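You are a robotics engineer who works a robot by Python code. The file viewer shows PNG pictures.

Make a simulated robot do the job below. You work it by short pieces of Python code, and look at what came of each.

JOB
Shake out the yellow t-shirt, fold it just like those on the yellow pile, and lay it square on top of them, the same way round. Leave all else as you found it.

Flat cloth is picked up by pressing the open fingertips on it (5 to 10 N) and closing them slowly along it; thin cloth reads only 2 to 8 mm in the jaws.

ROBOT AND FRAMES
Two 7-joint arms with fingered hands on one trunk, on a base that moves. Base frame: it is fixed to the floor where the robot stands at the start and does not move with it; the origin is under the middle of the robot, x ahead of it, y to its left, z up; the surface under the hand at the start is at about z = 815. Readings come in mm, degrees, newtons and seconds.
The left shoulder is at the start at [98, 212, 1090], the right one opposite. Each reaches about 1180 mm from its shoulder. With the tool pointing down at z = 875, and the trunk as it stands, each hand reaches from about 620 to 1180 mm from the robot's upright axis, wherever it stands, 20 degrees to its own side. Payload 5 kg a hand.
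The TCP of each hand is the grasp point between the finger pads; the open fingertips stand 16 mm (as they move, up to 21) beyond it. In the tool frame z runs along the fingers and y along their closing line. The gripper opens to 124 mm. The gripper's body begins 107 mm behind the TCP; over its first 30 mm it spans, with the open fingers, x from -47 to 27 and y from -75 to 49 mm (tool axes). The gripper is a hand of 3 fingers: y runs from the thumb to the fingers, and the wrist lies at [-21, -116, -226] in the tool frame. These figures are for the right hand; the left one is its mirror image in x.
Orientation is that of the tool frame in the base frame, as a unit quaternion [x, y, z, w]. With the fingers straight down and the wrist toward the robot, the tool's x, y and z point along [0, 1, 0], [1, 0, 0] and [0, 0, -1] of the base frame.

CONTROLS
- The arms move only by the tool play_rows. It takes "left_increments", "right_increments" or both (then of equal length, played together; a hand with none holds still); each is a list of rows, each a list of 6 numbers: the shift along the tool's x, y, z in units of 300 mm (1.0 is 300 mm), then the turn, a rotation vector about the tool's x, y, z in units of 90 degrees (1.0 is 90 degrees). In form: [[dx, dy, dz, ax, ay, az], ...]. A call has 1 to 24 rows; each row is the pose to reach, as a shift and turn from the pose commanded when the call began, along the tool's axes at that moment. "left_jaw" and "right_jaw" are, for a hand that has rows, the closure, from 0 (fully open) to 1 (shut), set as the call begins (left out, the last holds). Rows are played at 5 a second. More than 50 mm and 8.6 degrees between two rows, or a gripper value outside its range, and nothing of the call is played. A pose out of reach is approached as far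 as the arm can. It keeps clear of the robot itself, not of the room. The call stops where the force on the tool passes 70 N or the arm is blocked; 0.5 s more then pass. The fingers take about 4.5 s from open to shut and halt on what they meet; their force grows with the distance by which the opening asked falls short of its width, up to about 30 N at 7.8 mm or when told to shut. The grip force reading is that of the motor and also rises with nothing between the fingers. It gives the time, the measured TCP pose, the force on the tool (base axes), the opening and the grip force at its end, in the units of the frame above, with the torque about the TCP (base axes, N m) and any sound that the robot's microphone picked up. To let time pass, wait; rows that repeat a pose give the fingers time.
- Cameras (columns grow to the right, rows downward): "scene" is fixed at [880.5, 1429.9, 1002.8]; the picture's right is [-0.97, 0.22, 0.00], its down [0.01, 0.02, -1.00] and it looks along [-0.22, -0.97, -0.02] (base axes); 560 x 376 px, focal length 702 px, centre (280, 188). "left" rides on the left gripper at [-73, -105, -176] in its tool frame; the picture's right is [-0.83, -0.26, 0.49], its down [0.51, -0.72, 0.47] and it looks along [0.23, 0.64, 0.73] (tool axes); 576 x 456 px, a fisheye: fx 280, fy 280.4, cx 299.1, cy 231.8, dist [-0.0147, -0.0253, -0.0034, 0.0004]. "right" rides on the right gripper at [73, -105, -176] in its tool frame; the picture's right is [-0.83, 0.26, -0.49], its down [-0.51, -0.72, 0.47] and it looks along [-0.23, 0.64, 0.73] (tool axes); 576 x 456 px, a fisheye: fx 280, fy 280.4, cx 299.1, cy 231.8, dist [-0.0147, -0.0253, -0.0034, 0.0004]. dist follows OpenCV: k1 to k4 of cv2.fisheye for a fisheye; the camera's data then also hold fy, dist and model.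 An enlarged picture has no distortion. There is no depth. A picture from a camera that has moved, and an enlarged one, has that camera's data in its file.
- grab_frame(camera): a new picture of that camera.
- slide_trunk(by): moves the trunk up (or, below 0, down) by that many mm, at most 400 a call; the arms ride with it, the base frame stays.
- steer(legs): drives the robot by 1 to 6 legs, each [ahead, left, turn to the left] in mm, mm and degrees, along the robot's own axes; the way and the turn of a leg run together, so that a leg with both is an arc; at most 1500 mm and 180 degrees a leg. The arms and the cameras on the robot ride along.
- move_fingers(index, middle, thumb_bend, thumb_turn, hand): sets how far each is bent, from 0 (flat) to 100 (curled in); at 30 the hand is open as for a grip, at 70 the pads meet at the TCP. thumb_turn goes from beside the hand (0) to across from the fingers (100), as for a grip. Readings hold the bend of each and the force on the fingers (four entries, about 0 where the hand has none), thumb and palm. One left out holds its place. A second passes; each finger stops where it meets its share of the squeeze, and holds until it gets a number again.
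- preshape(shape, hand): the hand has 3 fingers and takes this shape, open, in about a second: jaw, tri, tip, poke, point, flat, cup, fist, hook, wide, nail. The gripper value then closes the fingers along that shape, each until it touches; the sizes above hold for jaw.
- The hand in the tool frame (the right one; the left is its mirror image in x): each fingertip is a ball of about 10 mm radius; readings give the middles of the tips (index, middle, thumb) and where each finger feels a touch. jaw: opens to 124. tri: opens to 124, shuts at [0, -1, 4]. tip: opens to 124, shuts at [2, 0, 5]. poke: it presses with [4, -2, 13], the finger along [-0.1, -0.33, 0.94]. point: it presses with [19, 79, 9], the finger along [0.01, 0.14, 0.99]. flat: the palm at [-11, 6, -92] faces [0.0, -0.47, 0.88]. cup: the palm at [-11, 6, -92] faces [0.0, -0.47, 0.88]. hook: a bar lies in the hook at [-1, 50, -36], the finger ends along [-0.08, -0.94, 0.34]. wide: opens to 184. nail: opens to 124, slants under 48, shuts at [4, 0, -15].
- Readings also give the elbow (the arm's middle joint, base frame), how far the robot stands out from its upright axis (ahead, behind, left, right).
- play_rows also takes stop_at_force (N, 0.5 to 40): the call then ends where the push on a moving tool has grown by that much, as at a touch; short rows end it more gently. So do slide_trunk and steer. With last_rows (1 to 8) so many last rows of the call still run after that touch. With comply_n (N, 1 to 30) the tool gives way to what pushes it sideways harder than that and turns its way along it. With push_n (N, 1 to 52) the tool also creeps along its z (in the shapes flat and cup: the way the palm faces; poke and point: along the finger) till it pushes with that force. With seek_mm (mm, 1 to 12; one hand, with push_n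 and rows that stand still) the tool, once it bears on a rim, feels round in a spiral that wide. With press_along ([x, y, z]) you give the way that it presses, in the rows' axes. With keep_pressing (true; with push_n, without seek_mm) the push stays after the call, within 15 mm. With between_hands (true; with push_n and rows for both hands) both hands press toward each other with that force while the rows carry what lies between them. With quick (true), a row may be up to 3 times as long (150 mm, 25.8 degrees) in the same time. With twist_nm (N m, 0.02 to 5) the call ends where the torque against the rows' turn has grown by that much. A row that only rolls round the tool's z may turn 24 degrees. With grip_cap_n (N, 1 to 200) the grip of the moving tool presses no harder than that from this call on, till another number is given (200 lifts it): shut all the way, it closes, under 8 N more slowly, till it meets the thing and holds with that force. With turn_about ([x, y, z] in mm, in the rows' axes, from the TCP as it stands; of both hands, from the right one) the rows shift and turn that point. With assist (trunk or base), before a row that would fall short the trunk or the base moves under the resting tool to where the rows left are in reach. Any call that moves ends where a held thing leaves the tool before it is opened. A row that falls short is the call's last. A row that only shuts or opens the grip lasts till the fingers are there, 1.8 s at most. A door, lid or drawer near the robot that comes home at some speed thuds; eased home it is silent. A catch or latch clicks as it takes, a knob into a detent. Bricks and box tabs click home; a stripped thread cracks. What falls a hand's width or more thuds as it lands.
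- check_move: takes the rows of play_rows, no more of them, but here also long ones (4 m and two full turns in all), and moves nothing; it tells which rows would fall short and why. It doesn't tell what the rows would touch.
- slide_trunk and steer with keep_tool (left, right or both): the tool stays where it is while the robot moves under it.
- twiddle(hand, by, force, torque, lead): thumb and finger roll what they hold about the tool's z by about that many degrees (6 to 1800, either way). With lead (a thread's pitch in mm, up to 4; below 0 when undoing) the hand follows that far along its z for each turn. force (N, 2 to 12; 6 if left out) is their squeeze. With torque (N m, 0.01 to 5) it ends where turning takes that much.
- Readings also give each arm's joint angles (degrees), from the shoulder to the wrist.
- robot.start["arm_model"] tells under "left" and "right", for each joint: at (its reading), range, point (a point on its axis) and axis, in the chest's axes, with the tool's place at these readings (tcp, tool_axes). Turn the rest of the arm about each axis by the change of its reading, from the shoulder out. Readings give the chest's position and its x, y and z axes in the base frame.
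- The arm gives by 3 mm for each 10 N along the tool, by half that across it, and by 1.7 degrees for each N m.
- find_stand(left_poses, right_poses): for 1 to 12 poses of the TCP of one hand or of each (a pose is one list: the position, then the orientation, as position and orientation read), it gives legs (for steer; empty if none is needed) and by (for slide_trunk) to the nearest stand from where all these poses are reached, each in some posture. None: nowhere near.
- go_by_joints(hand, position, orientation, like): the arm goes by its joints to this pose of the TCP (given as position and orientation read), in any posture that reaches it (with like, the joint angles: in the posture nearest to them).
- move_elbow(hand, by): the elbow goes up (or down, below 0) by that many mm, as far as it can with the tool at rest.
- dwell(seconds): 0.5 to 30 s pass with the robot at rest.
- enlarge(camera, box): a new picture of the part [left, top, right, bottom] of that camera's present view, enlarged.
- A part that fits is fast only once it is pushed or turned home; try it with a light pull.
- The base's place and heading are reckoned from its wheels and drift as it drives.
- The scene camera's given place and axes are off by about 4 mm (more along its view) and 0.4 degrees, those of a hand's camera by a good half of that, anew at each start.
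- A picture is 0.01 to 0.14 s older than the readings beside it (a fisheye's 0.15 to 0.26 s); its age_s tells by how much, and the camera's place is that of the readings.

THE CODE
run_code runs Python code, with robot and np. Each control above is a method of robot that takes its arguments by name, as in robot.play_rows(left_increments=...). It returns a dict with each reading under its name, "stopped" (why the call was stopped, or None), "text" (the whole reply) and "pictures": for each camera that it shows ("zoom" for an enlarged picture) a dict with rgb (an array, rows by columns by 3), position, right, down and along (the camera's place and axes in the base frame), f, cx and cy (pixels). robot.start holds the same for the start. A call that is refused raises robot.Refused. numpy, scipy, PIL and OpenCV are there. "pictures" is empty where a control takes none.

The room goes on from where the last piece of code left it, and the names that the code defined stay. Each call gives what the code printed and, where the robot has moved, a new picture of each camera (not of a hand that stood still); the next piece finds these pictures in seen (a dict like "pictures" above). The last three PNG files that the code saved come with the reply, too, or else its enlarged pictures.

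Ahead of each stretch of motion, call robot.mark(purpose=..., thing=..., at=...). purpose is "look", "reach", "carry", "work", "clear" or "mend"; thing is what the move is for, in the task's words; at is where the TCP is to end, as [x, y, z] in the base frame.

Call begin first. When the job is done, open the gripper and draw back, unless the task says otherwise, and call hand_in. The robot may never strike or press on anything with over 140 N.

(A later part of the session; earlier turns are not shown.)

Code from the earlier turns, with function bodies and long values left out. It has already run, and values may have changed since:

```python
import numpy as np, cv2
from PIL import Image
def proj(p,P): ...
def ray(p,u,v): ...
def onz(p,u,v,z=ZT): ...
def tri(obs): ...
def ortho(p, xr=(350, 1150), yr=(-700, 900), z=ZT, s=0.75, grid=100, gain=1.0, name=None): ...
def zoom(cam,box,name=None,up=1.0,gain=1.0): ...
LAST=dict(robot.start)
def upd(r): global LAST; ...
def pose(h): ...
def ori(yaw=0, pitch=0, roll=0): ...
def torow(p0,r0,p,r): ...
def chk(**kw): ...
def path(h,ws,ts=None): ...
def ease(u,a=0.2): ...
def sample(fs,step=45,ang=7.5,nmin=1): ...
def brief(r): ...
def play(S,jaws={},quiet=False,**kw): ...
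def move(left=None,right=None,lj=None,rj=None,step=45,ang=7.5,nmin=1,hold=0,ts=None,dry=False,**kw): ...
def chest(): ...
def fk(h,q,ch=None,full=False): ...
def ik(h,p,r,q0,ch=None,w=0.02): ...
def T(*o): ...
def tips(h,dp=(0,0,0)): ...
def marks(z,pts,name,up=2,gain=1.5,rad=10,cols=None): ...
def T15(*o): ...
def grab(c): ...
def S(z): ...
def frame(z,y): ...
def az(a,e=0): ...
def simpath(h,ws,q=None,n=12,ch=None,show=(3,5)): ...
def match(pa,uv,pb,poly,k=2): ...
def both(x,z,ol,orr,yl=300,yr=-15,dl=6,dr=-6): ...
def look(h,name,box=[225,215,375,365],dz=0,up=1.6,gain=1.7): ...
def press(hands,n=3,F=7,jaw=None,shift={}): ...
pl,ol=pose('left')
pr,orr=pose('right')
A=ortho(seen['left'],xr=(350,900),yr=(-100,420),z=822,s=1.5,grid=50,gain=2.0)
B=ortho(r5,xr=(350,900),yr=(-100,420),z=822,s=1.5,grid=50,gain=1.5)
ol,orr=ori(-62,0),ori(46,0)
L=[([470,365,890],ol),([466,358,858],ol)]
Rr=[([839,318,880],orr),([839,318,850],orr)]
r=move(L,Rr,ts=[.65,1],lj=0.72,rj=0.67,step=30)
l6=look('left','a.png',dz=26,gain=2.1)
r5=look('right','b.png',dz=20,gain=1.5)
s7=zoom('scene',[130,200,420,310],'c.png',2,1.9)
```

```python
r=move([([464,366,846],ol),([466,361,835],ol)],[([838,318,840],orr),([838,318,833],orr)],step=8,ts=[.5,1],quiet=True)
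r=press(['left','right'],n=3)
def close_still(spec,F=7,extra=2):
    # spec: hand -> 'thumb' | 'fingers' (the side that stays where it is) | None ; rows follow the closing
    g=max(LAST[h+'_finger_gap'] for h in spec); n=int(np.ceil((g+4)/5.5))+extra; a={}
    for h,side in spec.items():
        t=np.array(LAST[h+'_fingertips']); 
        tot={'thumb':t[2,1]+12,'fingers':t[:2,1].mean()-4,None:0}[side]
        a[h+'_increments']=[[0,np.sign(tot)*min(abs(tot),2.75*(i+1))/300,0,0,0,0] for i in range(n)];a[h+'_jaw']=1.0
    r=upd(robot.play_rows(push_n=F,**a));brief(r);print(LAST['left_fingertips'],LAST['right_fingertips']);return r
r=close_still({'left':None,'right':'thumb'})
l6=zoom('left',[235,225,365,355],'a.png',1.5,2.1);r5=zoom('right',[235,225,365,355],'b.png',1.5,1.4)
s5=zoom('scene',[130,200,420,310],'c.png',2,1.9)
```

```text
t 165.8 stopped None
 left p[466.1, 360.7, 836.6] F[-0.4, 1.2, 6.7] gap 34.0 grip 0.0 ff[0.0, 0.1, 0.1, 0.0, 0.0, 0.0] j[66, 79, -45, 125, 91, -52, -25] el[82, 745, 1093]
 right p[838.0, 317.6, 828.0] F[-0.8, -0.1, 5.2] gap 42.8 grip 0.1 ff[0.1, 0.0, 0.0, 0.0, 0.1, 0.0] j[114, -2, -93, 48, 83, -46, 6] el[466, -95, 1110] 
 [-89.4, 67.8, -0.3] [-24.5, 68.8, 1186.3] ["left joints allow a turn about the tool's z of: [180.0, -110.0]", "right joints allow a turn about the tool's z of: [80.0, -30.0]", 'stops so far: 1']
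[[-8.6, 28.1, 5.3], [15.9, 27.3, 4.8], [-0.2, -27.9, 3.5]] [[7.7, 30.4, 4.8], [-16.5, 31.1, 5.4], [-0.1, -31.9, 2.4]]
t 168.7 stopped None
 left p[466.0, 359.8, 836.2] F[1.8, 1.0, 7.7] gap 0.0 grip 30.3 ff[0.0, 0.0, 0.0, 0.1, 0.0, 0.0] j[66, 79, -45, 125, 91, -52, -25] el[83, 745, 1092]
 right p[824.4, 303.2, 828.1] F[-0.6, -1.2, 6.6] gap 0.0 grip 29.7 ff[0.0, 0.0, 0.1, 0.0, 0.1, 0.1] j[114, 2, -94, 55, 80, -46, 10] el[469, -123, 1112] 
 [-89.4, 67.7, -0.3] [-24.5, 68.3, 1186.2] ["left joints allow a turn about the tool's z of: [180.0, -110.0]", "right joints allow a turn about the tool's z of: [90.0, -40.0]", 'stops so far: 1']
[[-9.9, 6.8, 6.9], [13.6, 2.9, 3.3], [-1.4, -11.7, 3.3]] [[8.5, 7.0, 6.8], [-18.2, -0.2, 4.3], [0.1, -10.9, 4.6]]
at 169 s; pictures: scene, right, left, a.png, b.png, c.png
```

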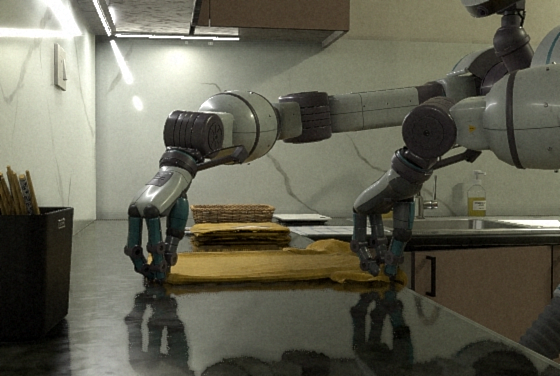

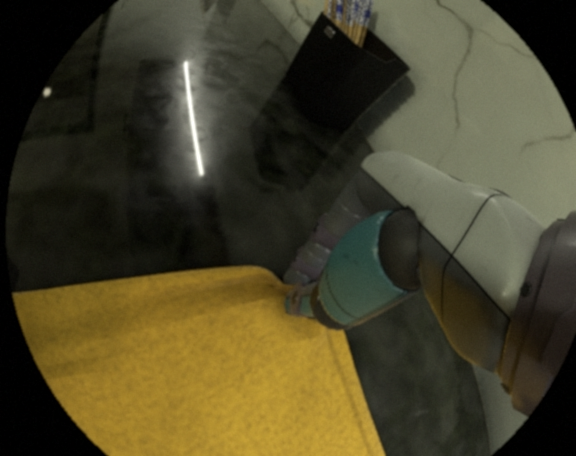

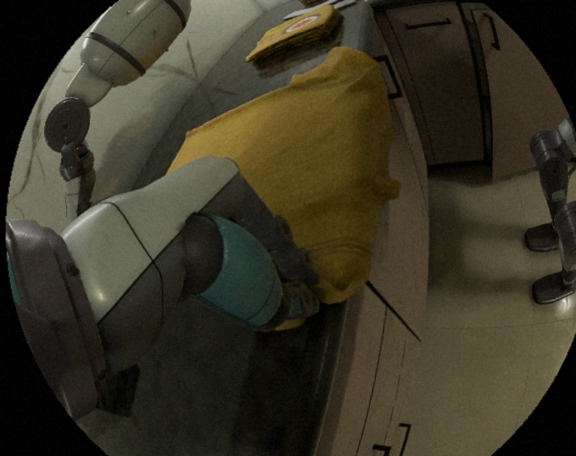

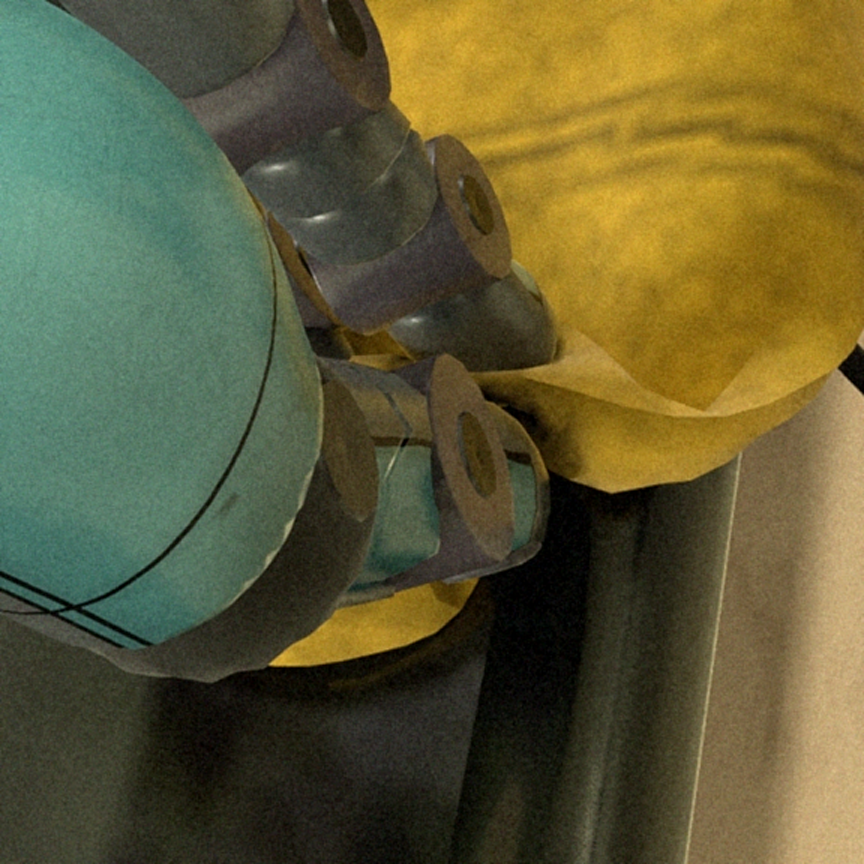

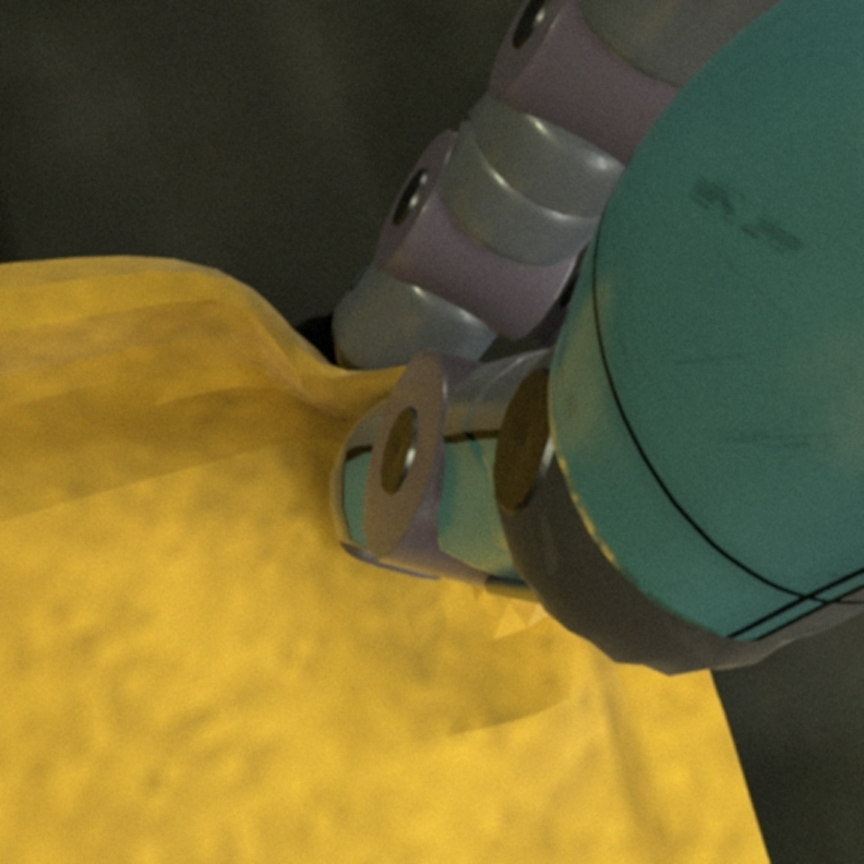

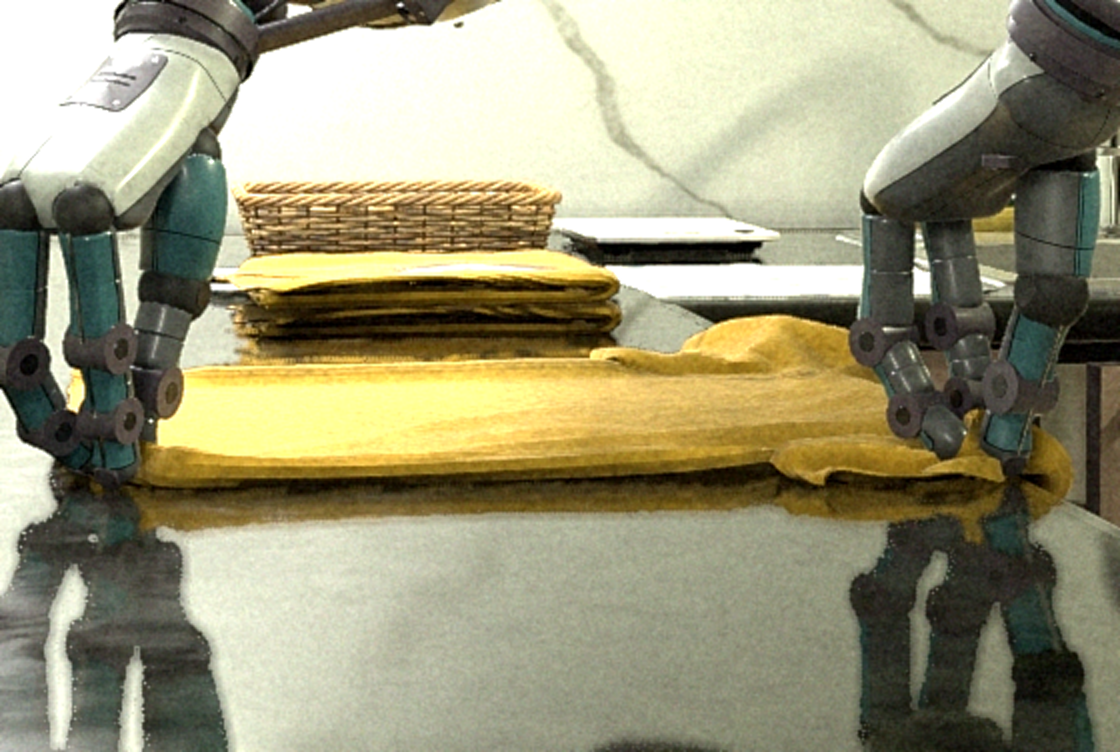

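```python
L=[([474,362,885],ori(-70,0)),([480,300,935],ori(-82,-6)),([482,225,922],ori(-92,-12)),([482,175,875],ori(-98,-18))]
Rr=[([829,303,860],ori(55,0)),([832,262,888],ori(68,4)),([833,218,878],ori(80,8)),([833,190,852],ori(86,10))]
ts=[.22,.5,.77,1]
simpath('left',L,n=4);simpath('right',Rr,n=4)
move(L,Rr,ts=ts,dry=True)
robot.mark(purpose='work',thing='yellow t-shirt (fold the left side in)',at=[482,160,855])
r=move(L,Rr,ts=ts,step=24)
pl=grab('left');pr=grab('right')
A=ortho(pl,xr=(350,900),yr=(-100,350),z=824,s=1.6,grid=50,gain=2.0)
B=ortho(pr,xr=(350,900),yr=(-100,350),z=824,s=1.6,grid=50,gain=1.5)
Image.fromarray(np.hstack([A,B])).save('a.png')
l6=zoom('left',[215,220,450,400],'b.png',1.6,2.2)
s5=zoom('scene',[130,200,420,310],'c.png',2,1.9)
```

```text
[476. 356. 901.] [ 74  75 -42 122 100 -66 -34] 0.0 [[113, 735, 1083], [463, 468, 1129]]
   [480. 293. 935.] [ 84  63 -46 122  97 -80 -30] 0.0 [[199, 695, 1052], [490, 385, 1172]]
   [482. 225. 922.] [ 89  52 -52 122  92 -87 -29] 0.0 [[272, 641, 1028], [506, 291, 1167]]
   [482. 175. 875.] [ 89  44 -58 120  83 -92 -29] 0.0 [[314, 589, 997], [509, 212, 1125]]
   [829. 302. 864.] [114   1 -88  50  89 -50  -9] 0.0 [[468, -118, 1116], [782, 193, 1088]]
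   [832. 268. 887.] [113   5 -82  52  95 -53 -26] 0.0 [[467, -152, 1110], [799, 141, 1105]]
   [833. 233. 883.] [110   8 -77  50 102 -57 -43] 0.0 [[463, -172, 1090], [820, 91, 1093]]
   [833. 190. 852.] [107   8 -71  45 108 -64 -62] 0.0 [[457, -181, 1063], [844, 36, 1054]]
10 rows: every row is in reach
left fingertips at the last pose, as now bent (base frame): [[472.0, 173.0, 864.0], [496.0, 172.0, 867.0], [483.0, 188.0, 872.0]]
right fingertips at the last pose, as now bent (base frame): [[826.0, 199.0, 843.0], [851.0, 190.0, 844.0], [832.0, 181.0, 842.0]]
t 172.6 stopped None
 left p[482.5, 175.9, 872.1] F[0.7, 0.1, 0.0] gap 0.0 grip 30.6 ff[0.0, 0.0, 0.0, 0.0, 0.0, 0.0] j[89, 44, -57, 120, 83, -92, -29] el[313, 589, 992]
 right p[833.3, 190.7, 847.7] F[-0.5, 0.1, -0.2] gap 0.0 grip 30.2 ff[0.1, 0.1, 0.0, 0.1, 0.0, 0.1] j[106, 9, -72, 45, 108, -64, -62] el[458, -181, 1061] 
 [-89.4, 67.8, -0.3] [-23.1, 69.3, 1185.4] ["left joints allow a turn about the tool's z of: [170.0, -170.0]", "right joints allow a turn about the tool's z of: [180.0, -20.0]", 'stops so far: 1']
at 173 s; pictures: scene, right, left, a.png, b.png, c.png
```

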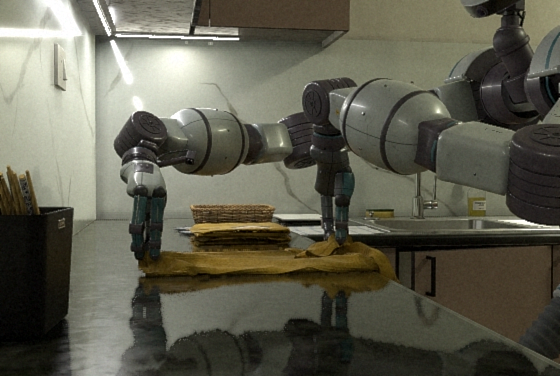

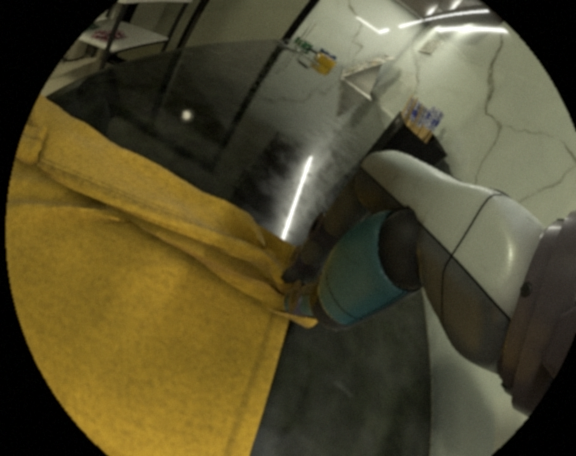

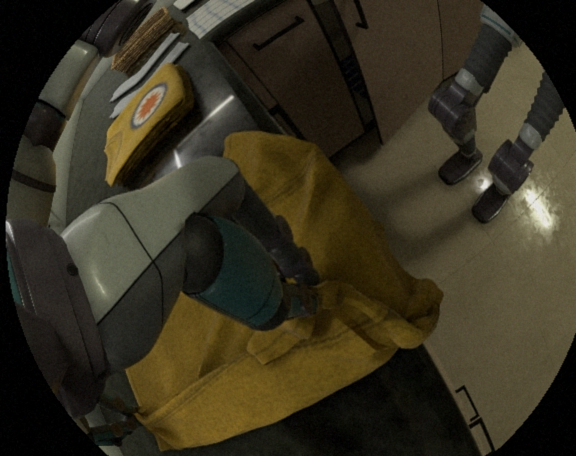

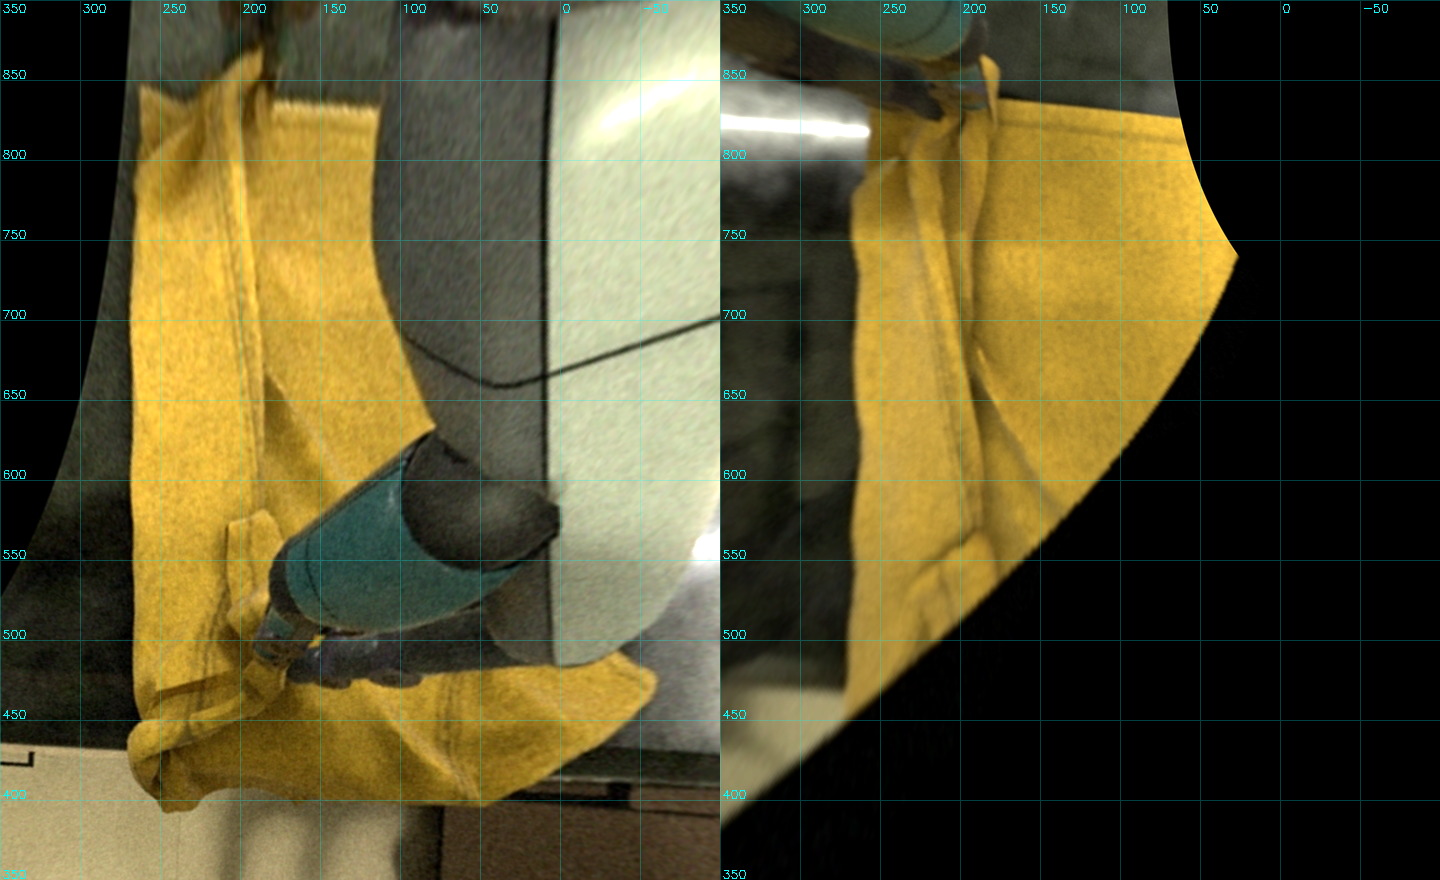

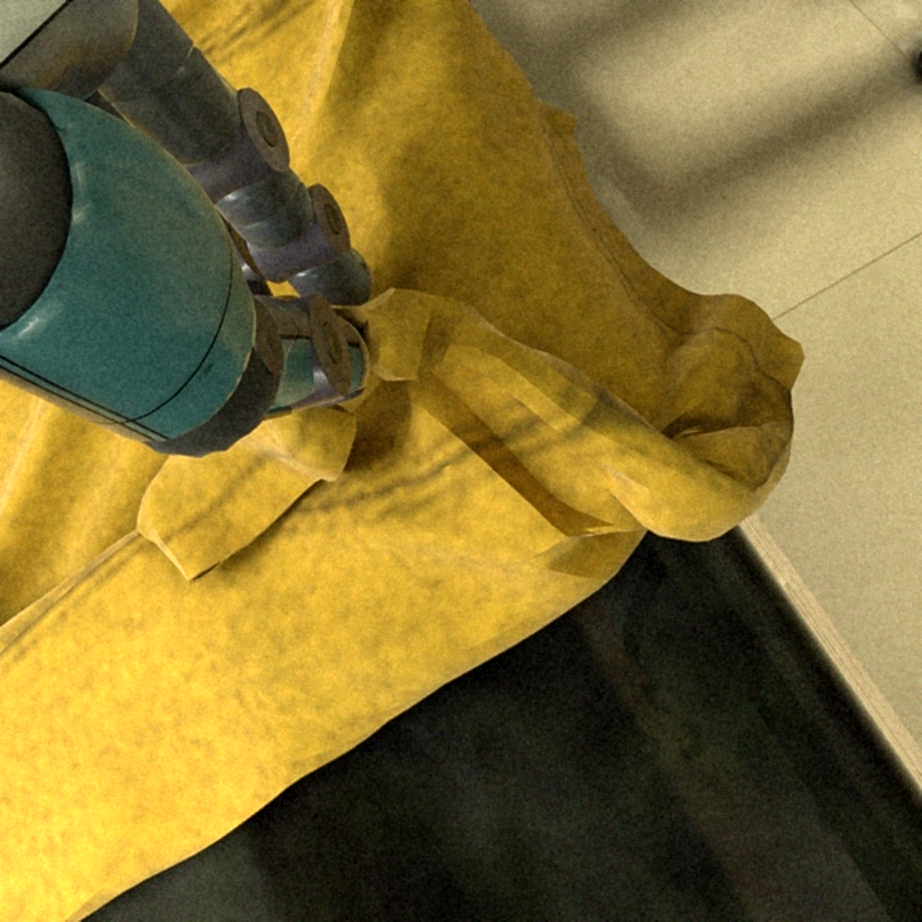

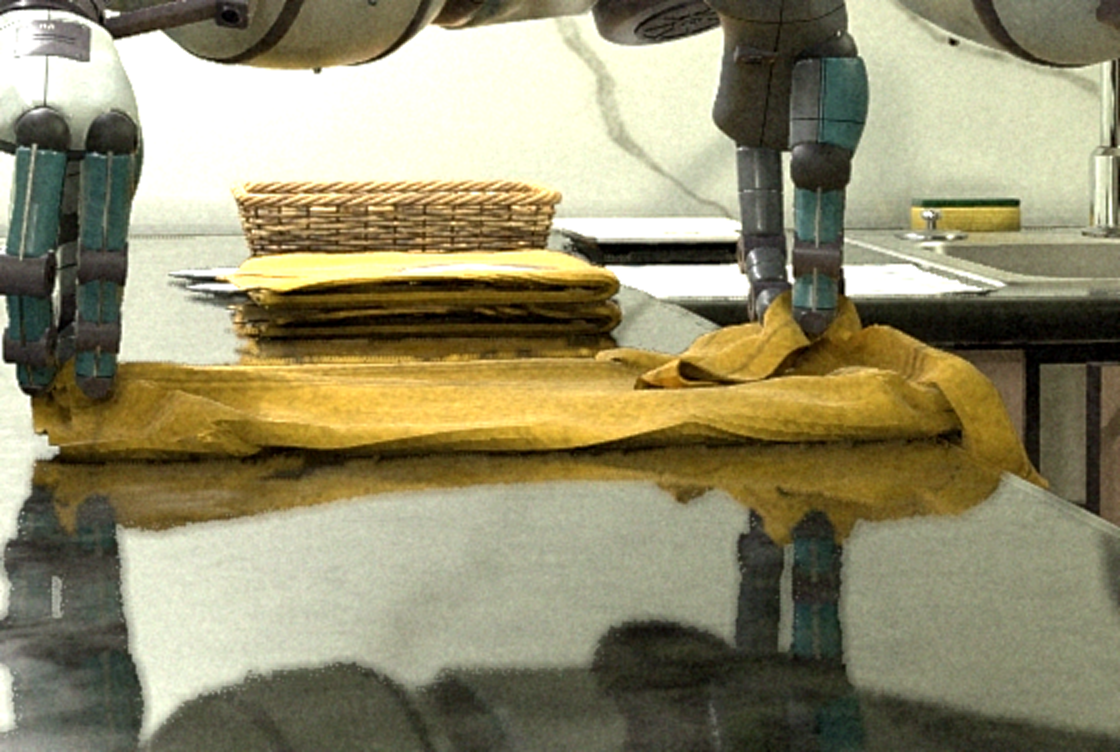

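```python
print('peaks',[np.round(onz(l6,u/1.6,v/1.6,800)).tolist() for u,v in [(572,120),(802,352)]])
pr,orr=pose('right')
L=[([481,240,915],ori(-92,-10)),([478,305,918],ori(-84,-4)),([476,352,882],ori(-78,0)),([478,295,900],ori(-86,-8)),([481,240,890],ori(-94,-16)),([482,207,866],ori(-98,-20))]
Rr=[(pr+[0,0,2],orr),(pr+[0,0,3],orr),(pr+[0,0,3],orr),([831,186,851],orr),([829,176,849],orr),([828,166,846],orr)]
r=move(L,Rr,ts=[.2,.37,.52,.7,.87,1],step=24)
pl=grab('left');pr=grab('right')
A=ortho(pl,xr=(350,900),yr=(-100,350),z=824,s=1.6,grid=50,gain=2.0)
B=ortho(pr,xr=(350,900),yr=(-100,350),z=824,s=1.6,grid=50,gain=1.5)
Image.fromarray(np.hstack([A,B])).save('a.png')
l6=zoom('left',[215,200,450,400],'b.png',1.6,2.2)
s5=zoom('scene',[130,200,420,310],'c.png',2,1.9)
```

```text
peaks [[396.0, 159.0, 800.0], [390.0, 248.0, 800.0]]
t 179.2 stopped None
 left p[482.1, 207.1, 865.9] F[0.6, -0.1, 0.3] gap 0.0 grip 29.7 ff[0.1, 0.0, 0.0, 0.1, 0.1, 0.0] j[88, 47, -57, 121, 83, -92, -31] el[296, 608, 997]
 right p[828.2, 165.5, 845.8] F[0.1, 0.0, -0.3] gap 0.0 grip 29.9 ff[0.0, 0.0, 0.1, 0.0, 0.1, 0.0] j[106, 12, -72, 48, 109, -64, -62] el[454, -208, 1058] 
 [-89.4, 67.8, -0.3] [-23.1, 69.1, 1185.8] ["left joints allow a turn about the tool's z of: [170.0, -100.0]", "right joints allow a turn about the tool's z of: [180.0, -20.0]", 'stops so far: 1']
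at 179 s; pictures: scene, right, left, a.png, b.png, c.png
```

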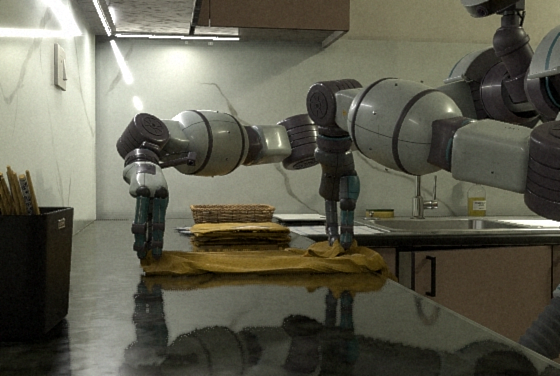

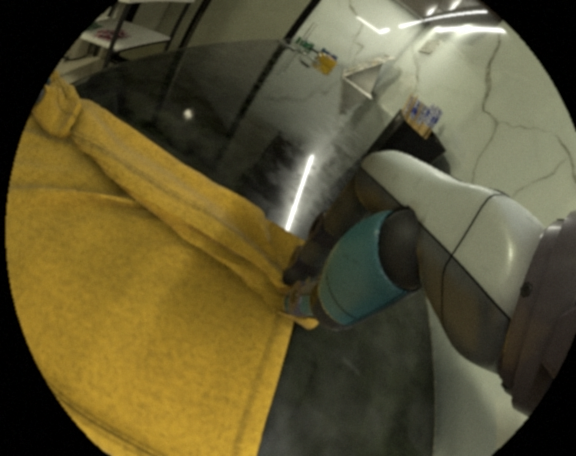

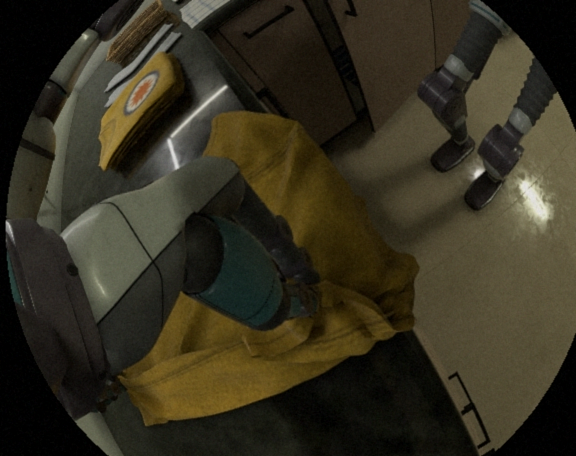

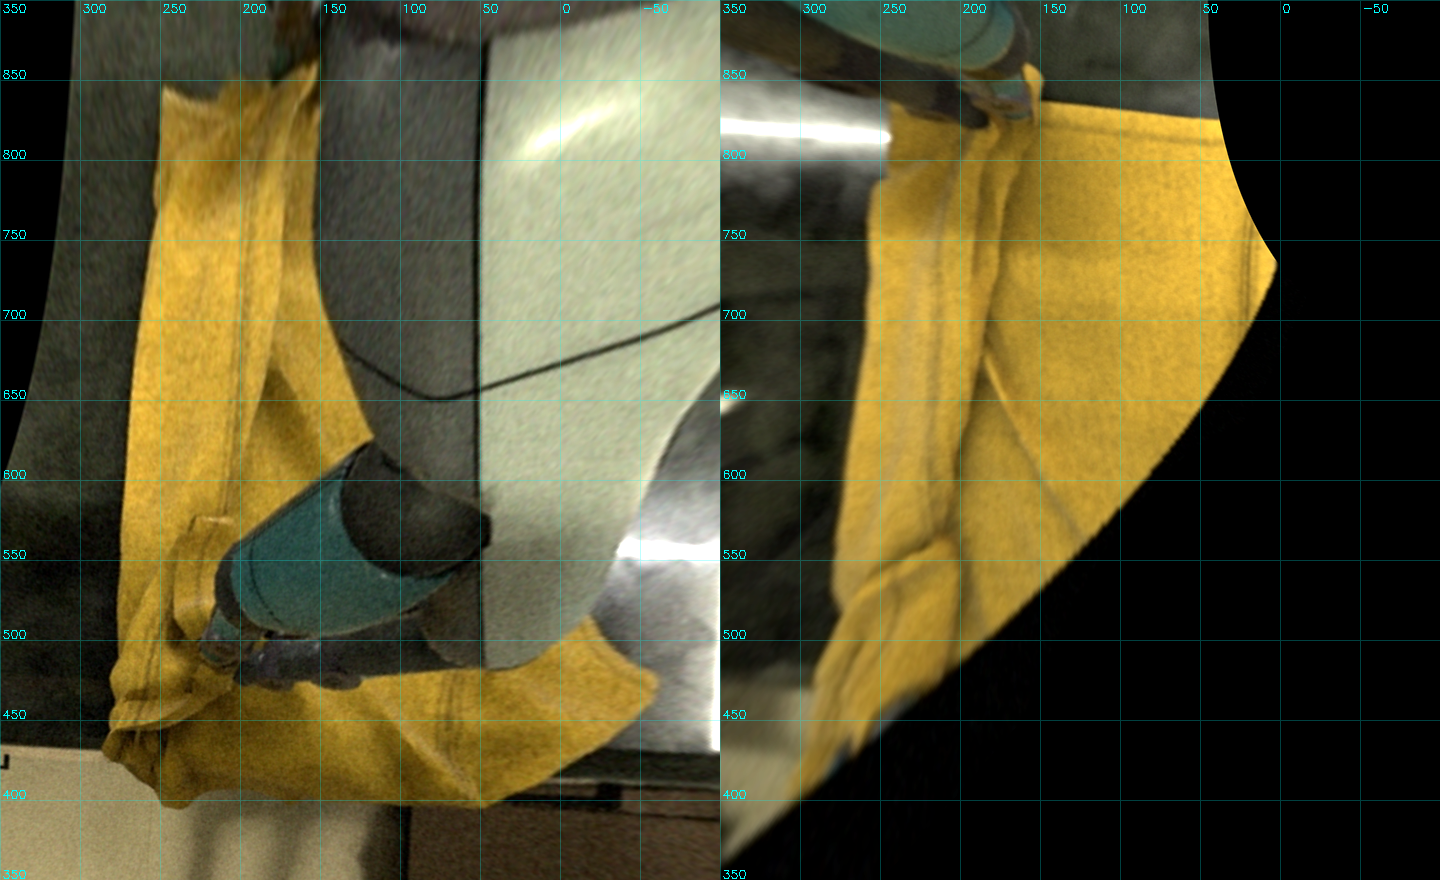

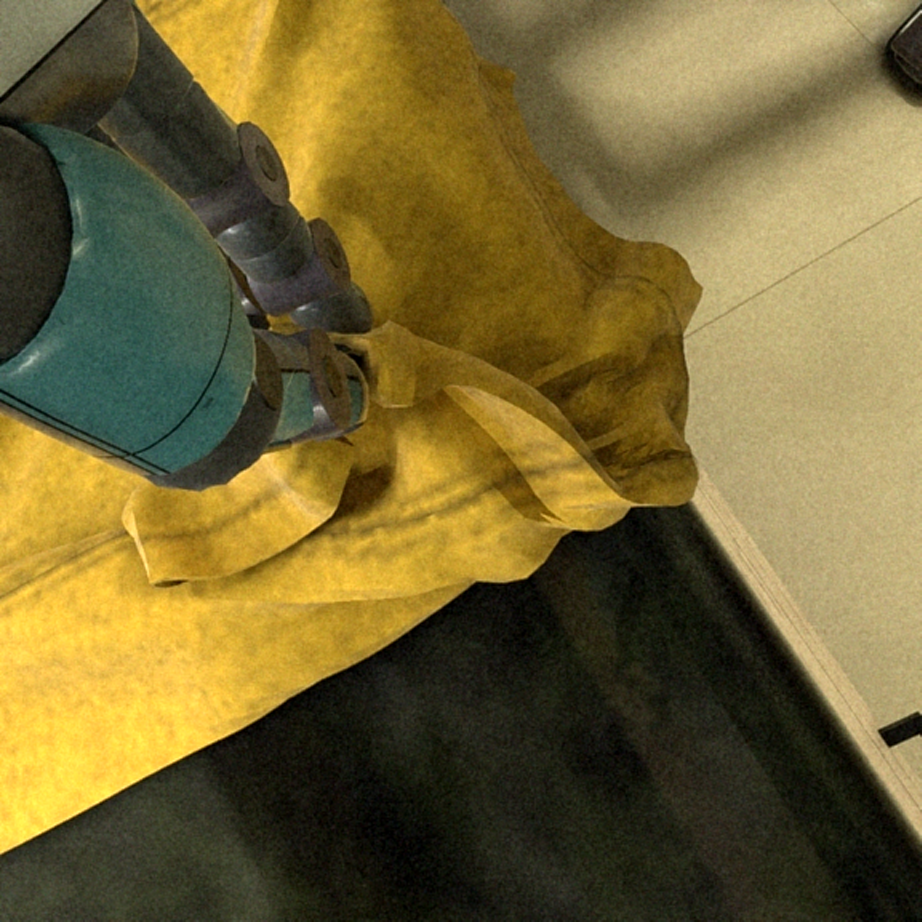

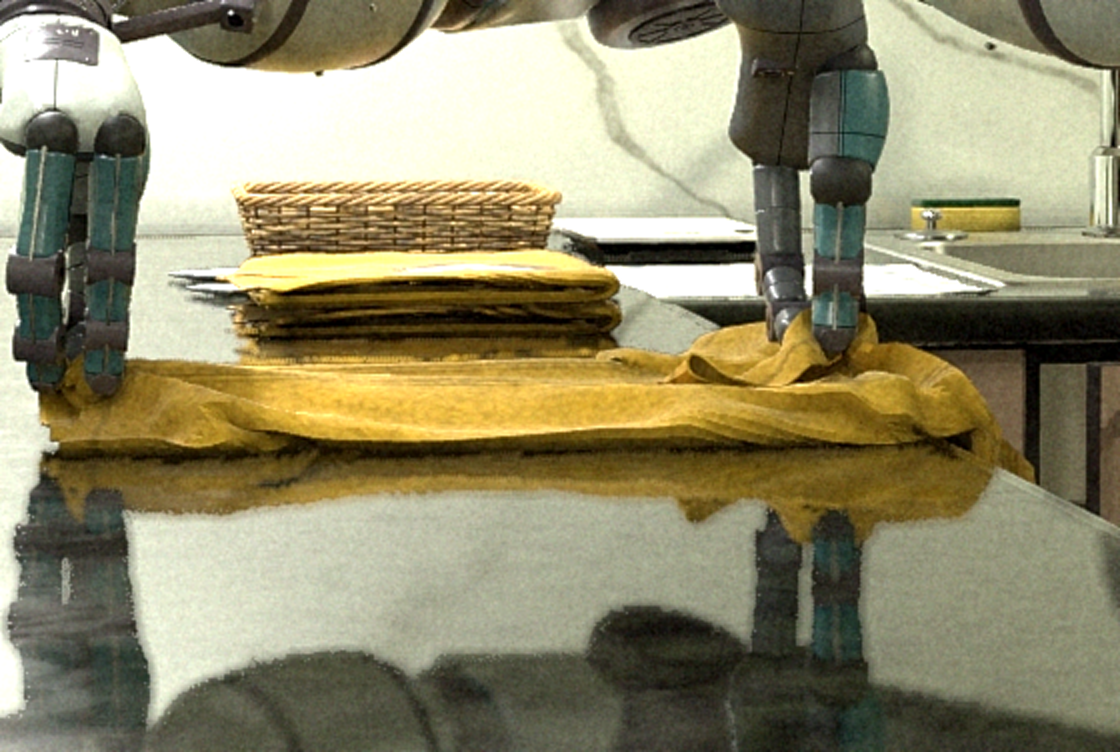

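```python
pl,ol=pose('left');pr,orr=pose('right')
robot.mark(purpose='clear',thing='yellow t-shirt (left side folded)',at=[640,330,1040])
move([(pl+[0,-6,-4],ol)],[(pr+[0,-6,-2],orr)],lj=0.78,rj=0.76,nmin=5,hold=1,quiet=True)
L=[([484,198,915],ori(-92,-15)),([660,300,1050],ori(-55,-12))]
Rr=[([826,155,895],ori(84,8)),([660,-60,1040],ori(58,-10))]
r=move(L,Rr,ts=[.22,1],lj=0.67,rj=0.65)
pl=grab('left');pr=grab('right')
A=ortho(pl,xr=(350,900),yr=(-120,350),z=824,s=1.6,grid=50,gain=1.7)
B=ortho(pr,xr=(350,900),yr=(-120,350),z=824,s=1.6,grid=50,gain=1.4)
Image.fromarray(np.hstack([A,B])).save('a.png')
s5=zoom('scene',[130,200,420,310],'c.png',2,1.9)
```

```text
t 184.7 stopped None
 left p[660.1, 299.2, 1049.9] F[0.5, 0.1, 0.3] gap 38.5 grip 0.2 ff[0.0, 0.0, 0.1, 0.0, 0.1, 0.0] j[102, 46, -47, 97, 84, -95, -10] el[334, 607, 1084]
 right p[660.4, -61.1, 1039.4] F[0.2, 0.0, -0.3] gap 43.8 grip 0.2 ff[0.0, 0.0, 0.1, 0.0, 0.0, 0.0] j[125, 46, -82, 99, 96, -73, -5] el[349, -463, 1205] 
 [-89.4, 67.8, -0.3] [-23.2, 69.3, 1187.3] ["left joints allow a turn about the tool's z of: [150.0, -190.0]", "right joints allow a turn about the tool's z of: [190.0, -150.0]", 'stops so far: 1']
at 185 s; pictures: scene, right, left, a.png, c.png
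```

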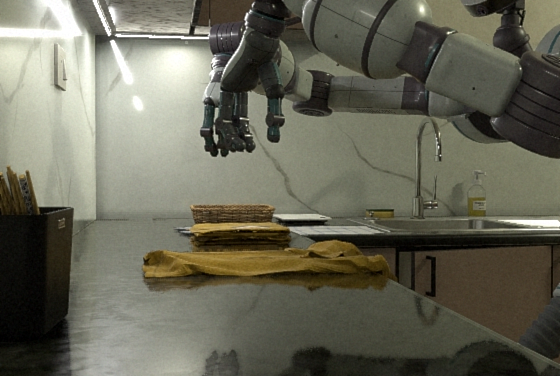

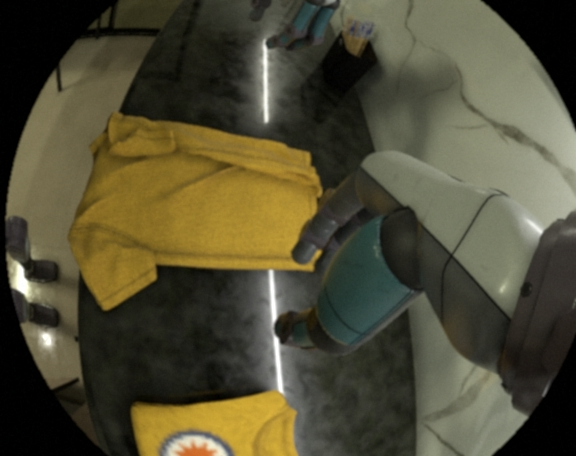

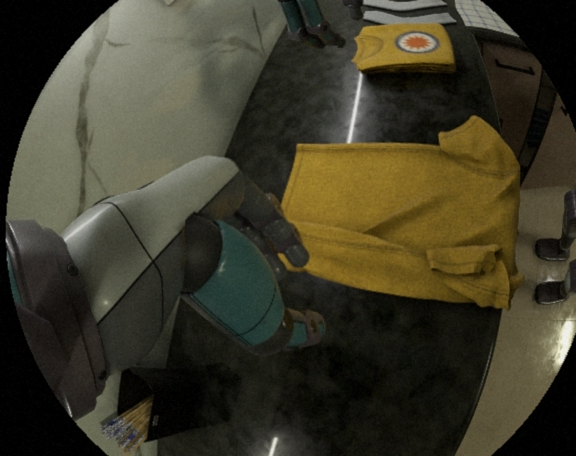

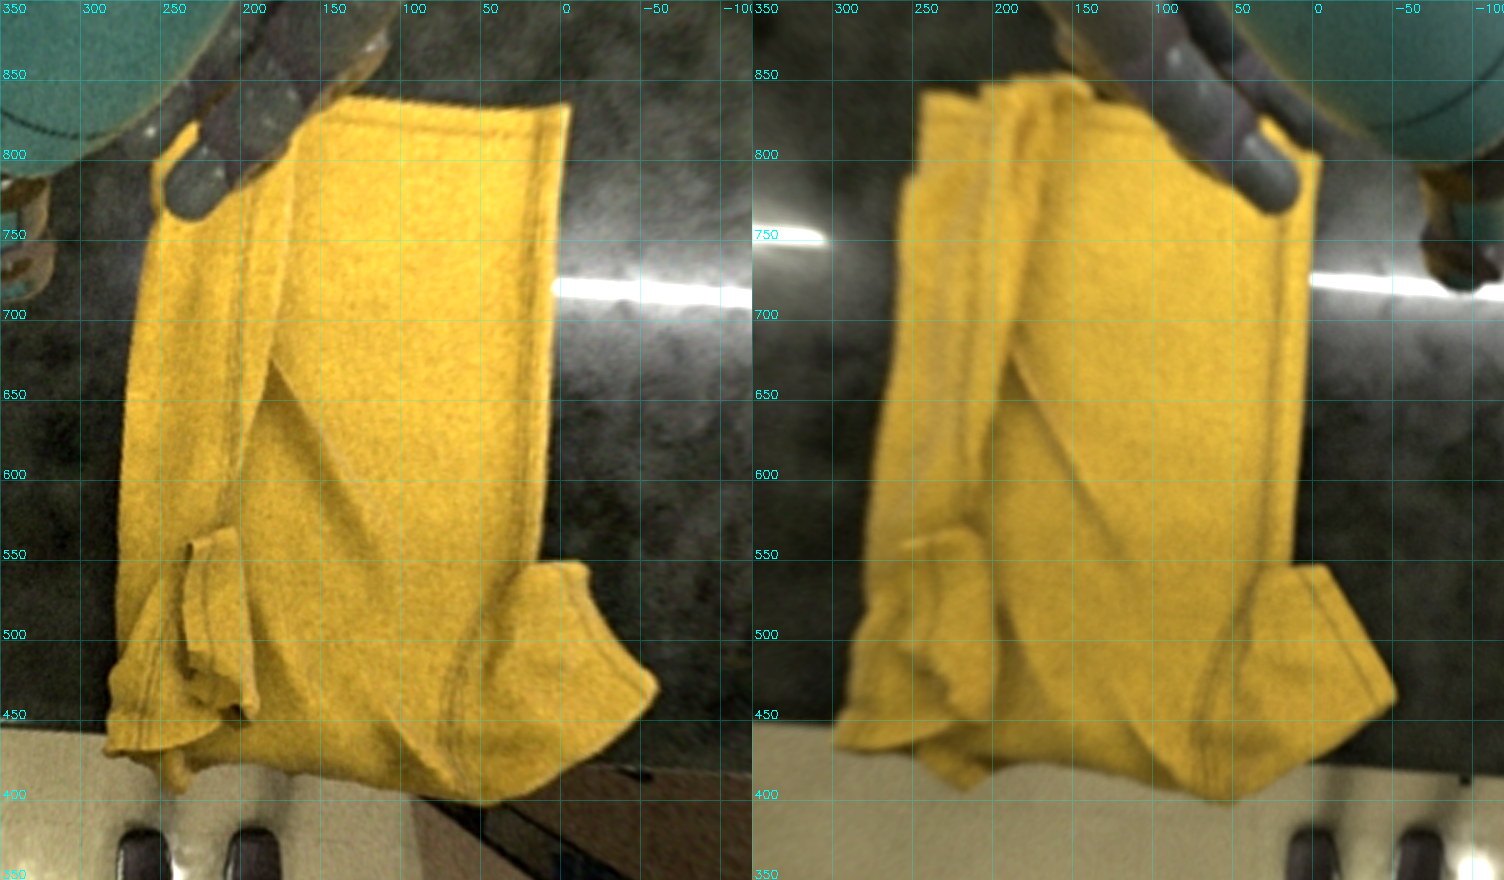

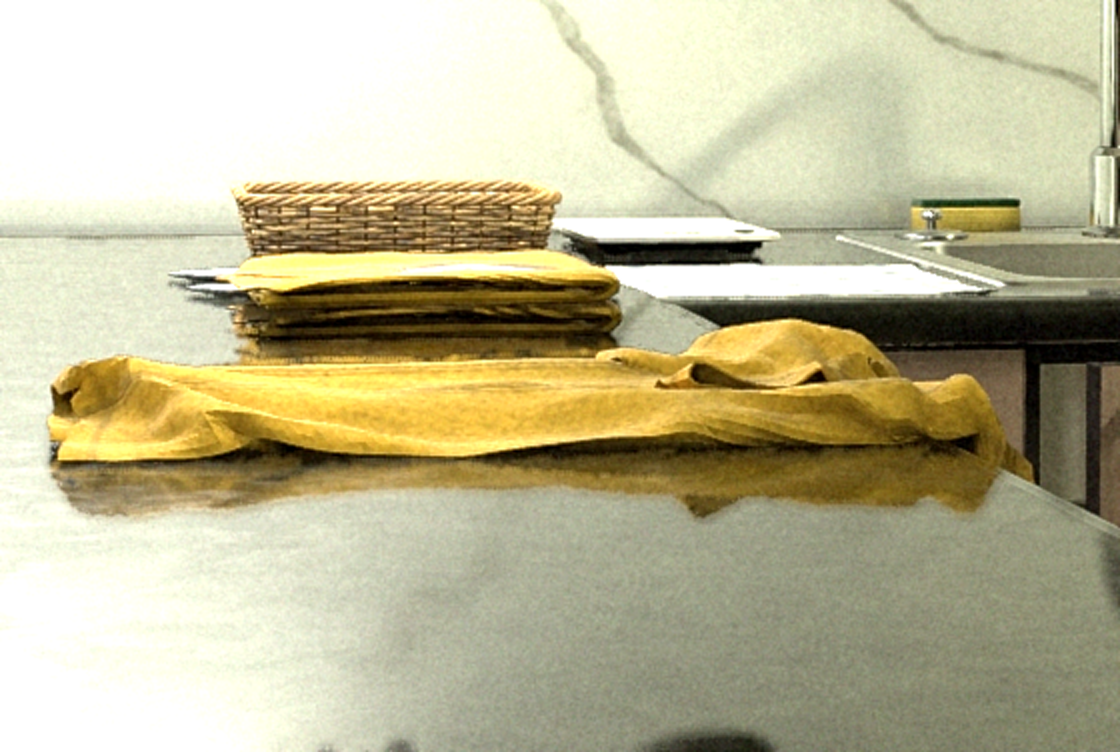

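```python
r5=zoom('right',[62,215,165,315],'a.png',2,1.5)
l6=zoom('left',[430,105,525,195],'b.png',2,1.8)
s7=zoom('scene',[290,225,390,295],'c.png',2,1.9)
ol,orr=ori(-48,0),ori(82,0)
L=[([800,30,905],ol),([820,4,850],ol),([818,50,880],ori(-68,4)),([826,100,846],ori(-86,10))]
Rr=[([480,-50,910],orr),([468,-48,850],orr),([470,90,950],ori(90,-8)),([485,220,865],ori(95,-18))]
print('L');simpath('left',L,n=6);print('R');simpath('right',Rr,n=6)
```

```text
L
   [ 710.  191. 1026.] [104  36 -52  92  78 -88  -5] 0.0 [[384, 540, 1074], [678, 270, 1266]]
   [754. 105. 978.] [102  28 -55  86  71 -80  -2] 0.0 [[412, 481, 1052], [709, 194, 1212]]
   [794.  39. 916.] [101  23 -61  79  67 -70   0] 0.0 [[425, 436, 1034], [734, 138, 1143]]
   [820.   7. 853.] [100  18 -64  70  69 -62  -8] 0.0 [[431, 401, 1018], [764, 114, 1077]]
   [818.  53. 880.] [ 99  21 -58  67  83 -67 -34] 0.0 [[425, 422, 1019], [791, 185, 1096]]
   [826. 100. 846.] [ 97  19 -51  54  95 -76 -64] 0.0 [[424, 409, 1006], [837, 254, 1048]]
R
   [550. -55. 994.] [120  56 -82 116  98 -65  -9] 0.0 [[293, -517, 1176], [538, -152, 1229]]
   [486. -51. 924.] [113  61 -83 124  98 -57 -20] 0.0 [[256, -542, 1141], [488, -165, 1152]]
   [468. -43. 854.] [106  60 -85 125  92 -54 -23] 0.0 [[254, -539, 1109], [475, -157, 1082]]
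   [469.  44. 931.] [115  47 -84 123  94 -63 -13] 0.0 [[344, -468, 1143], [486, -49, 1167]]
   [473. 135. 940.] [119  32 -86 117  93 -68  -8] 0.0 [[417, -368, 1161], [496, 67, 1184]]
   [485. 220. 865.] [115  18 -91 106  86 -70  -8] 0.0 [[456, -258, 1126], [510, 182, 1115]]
at 185 s; pictures: a.png, b.png, c.png
```

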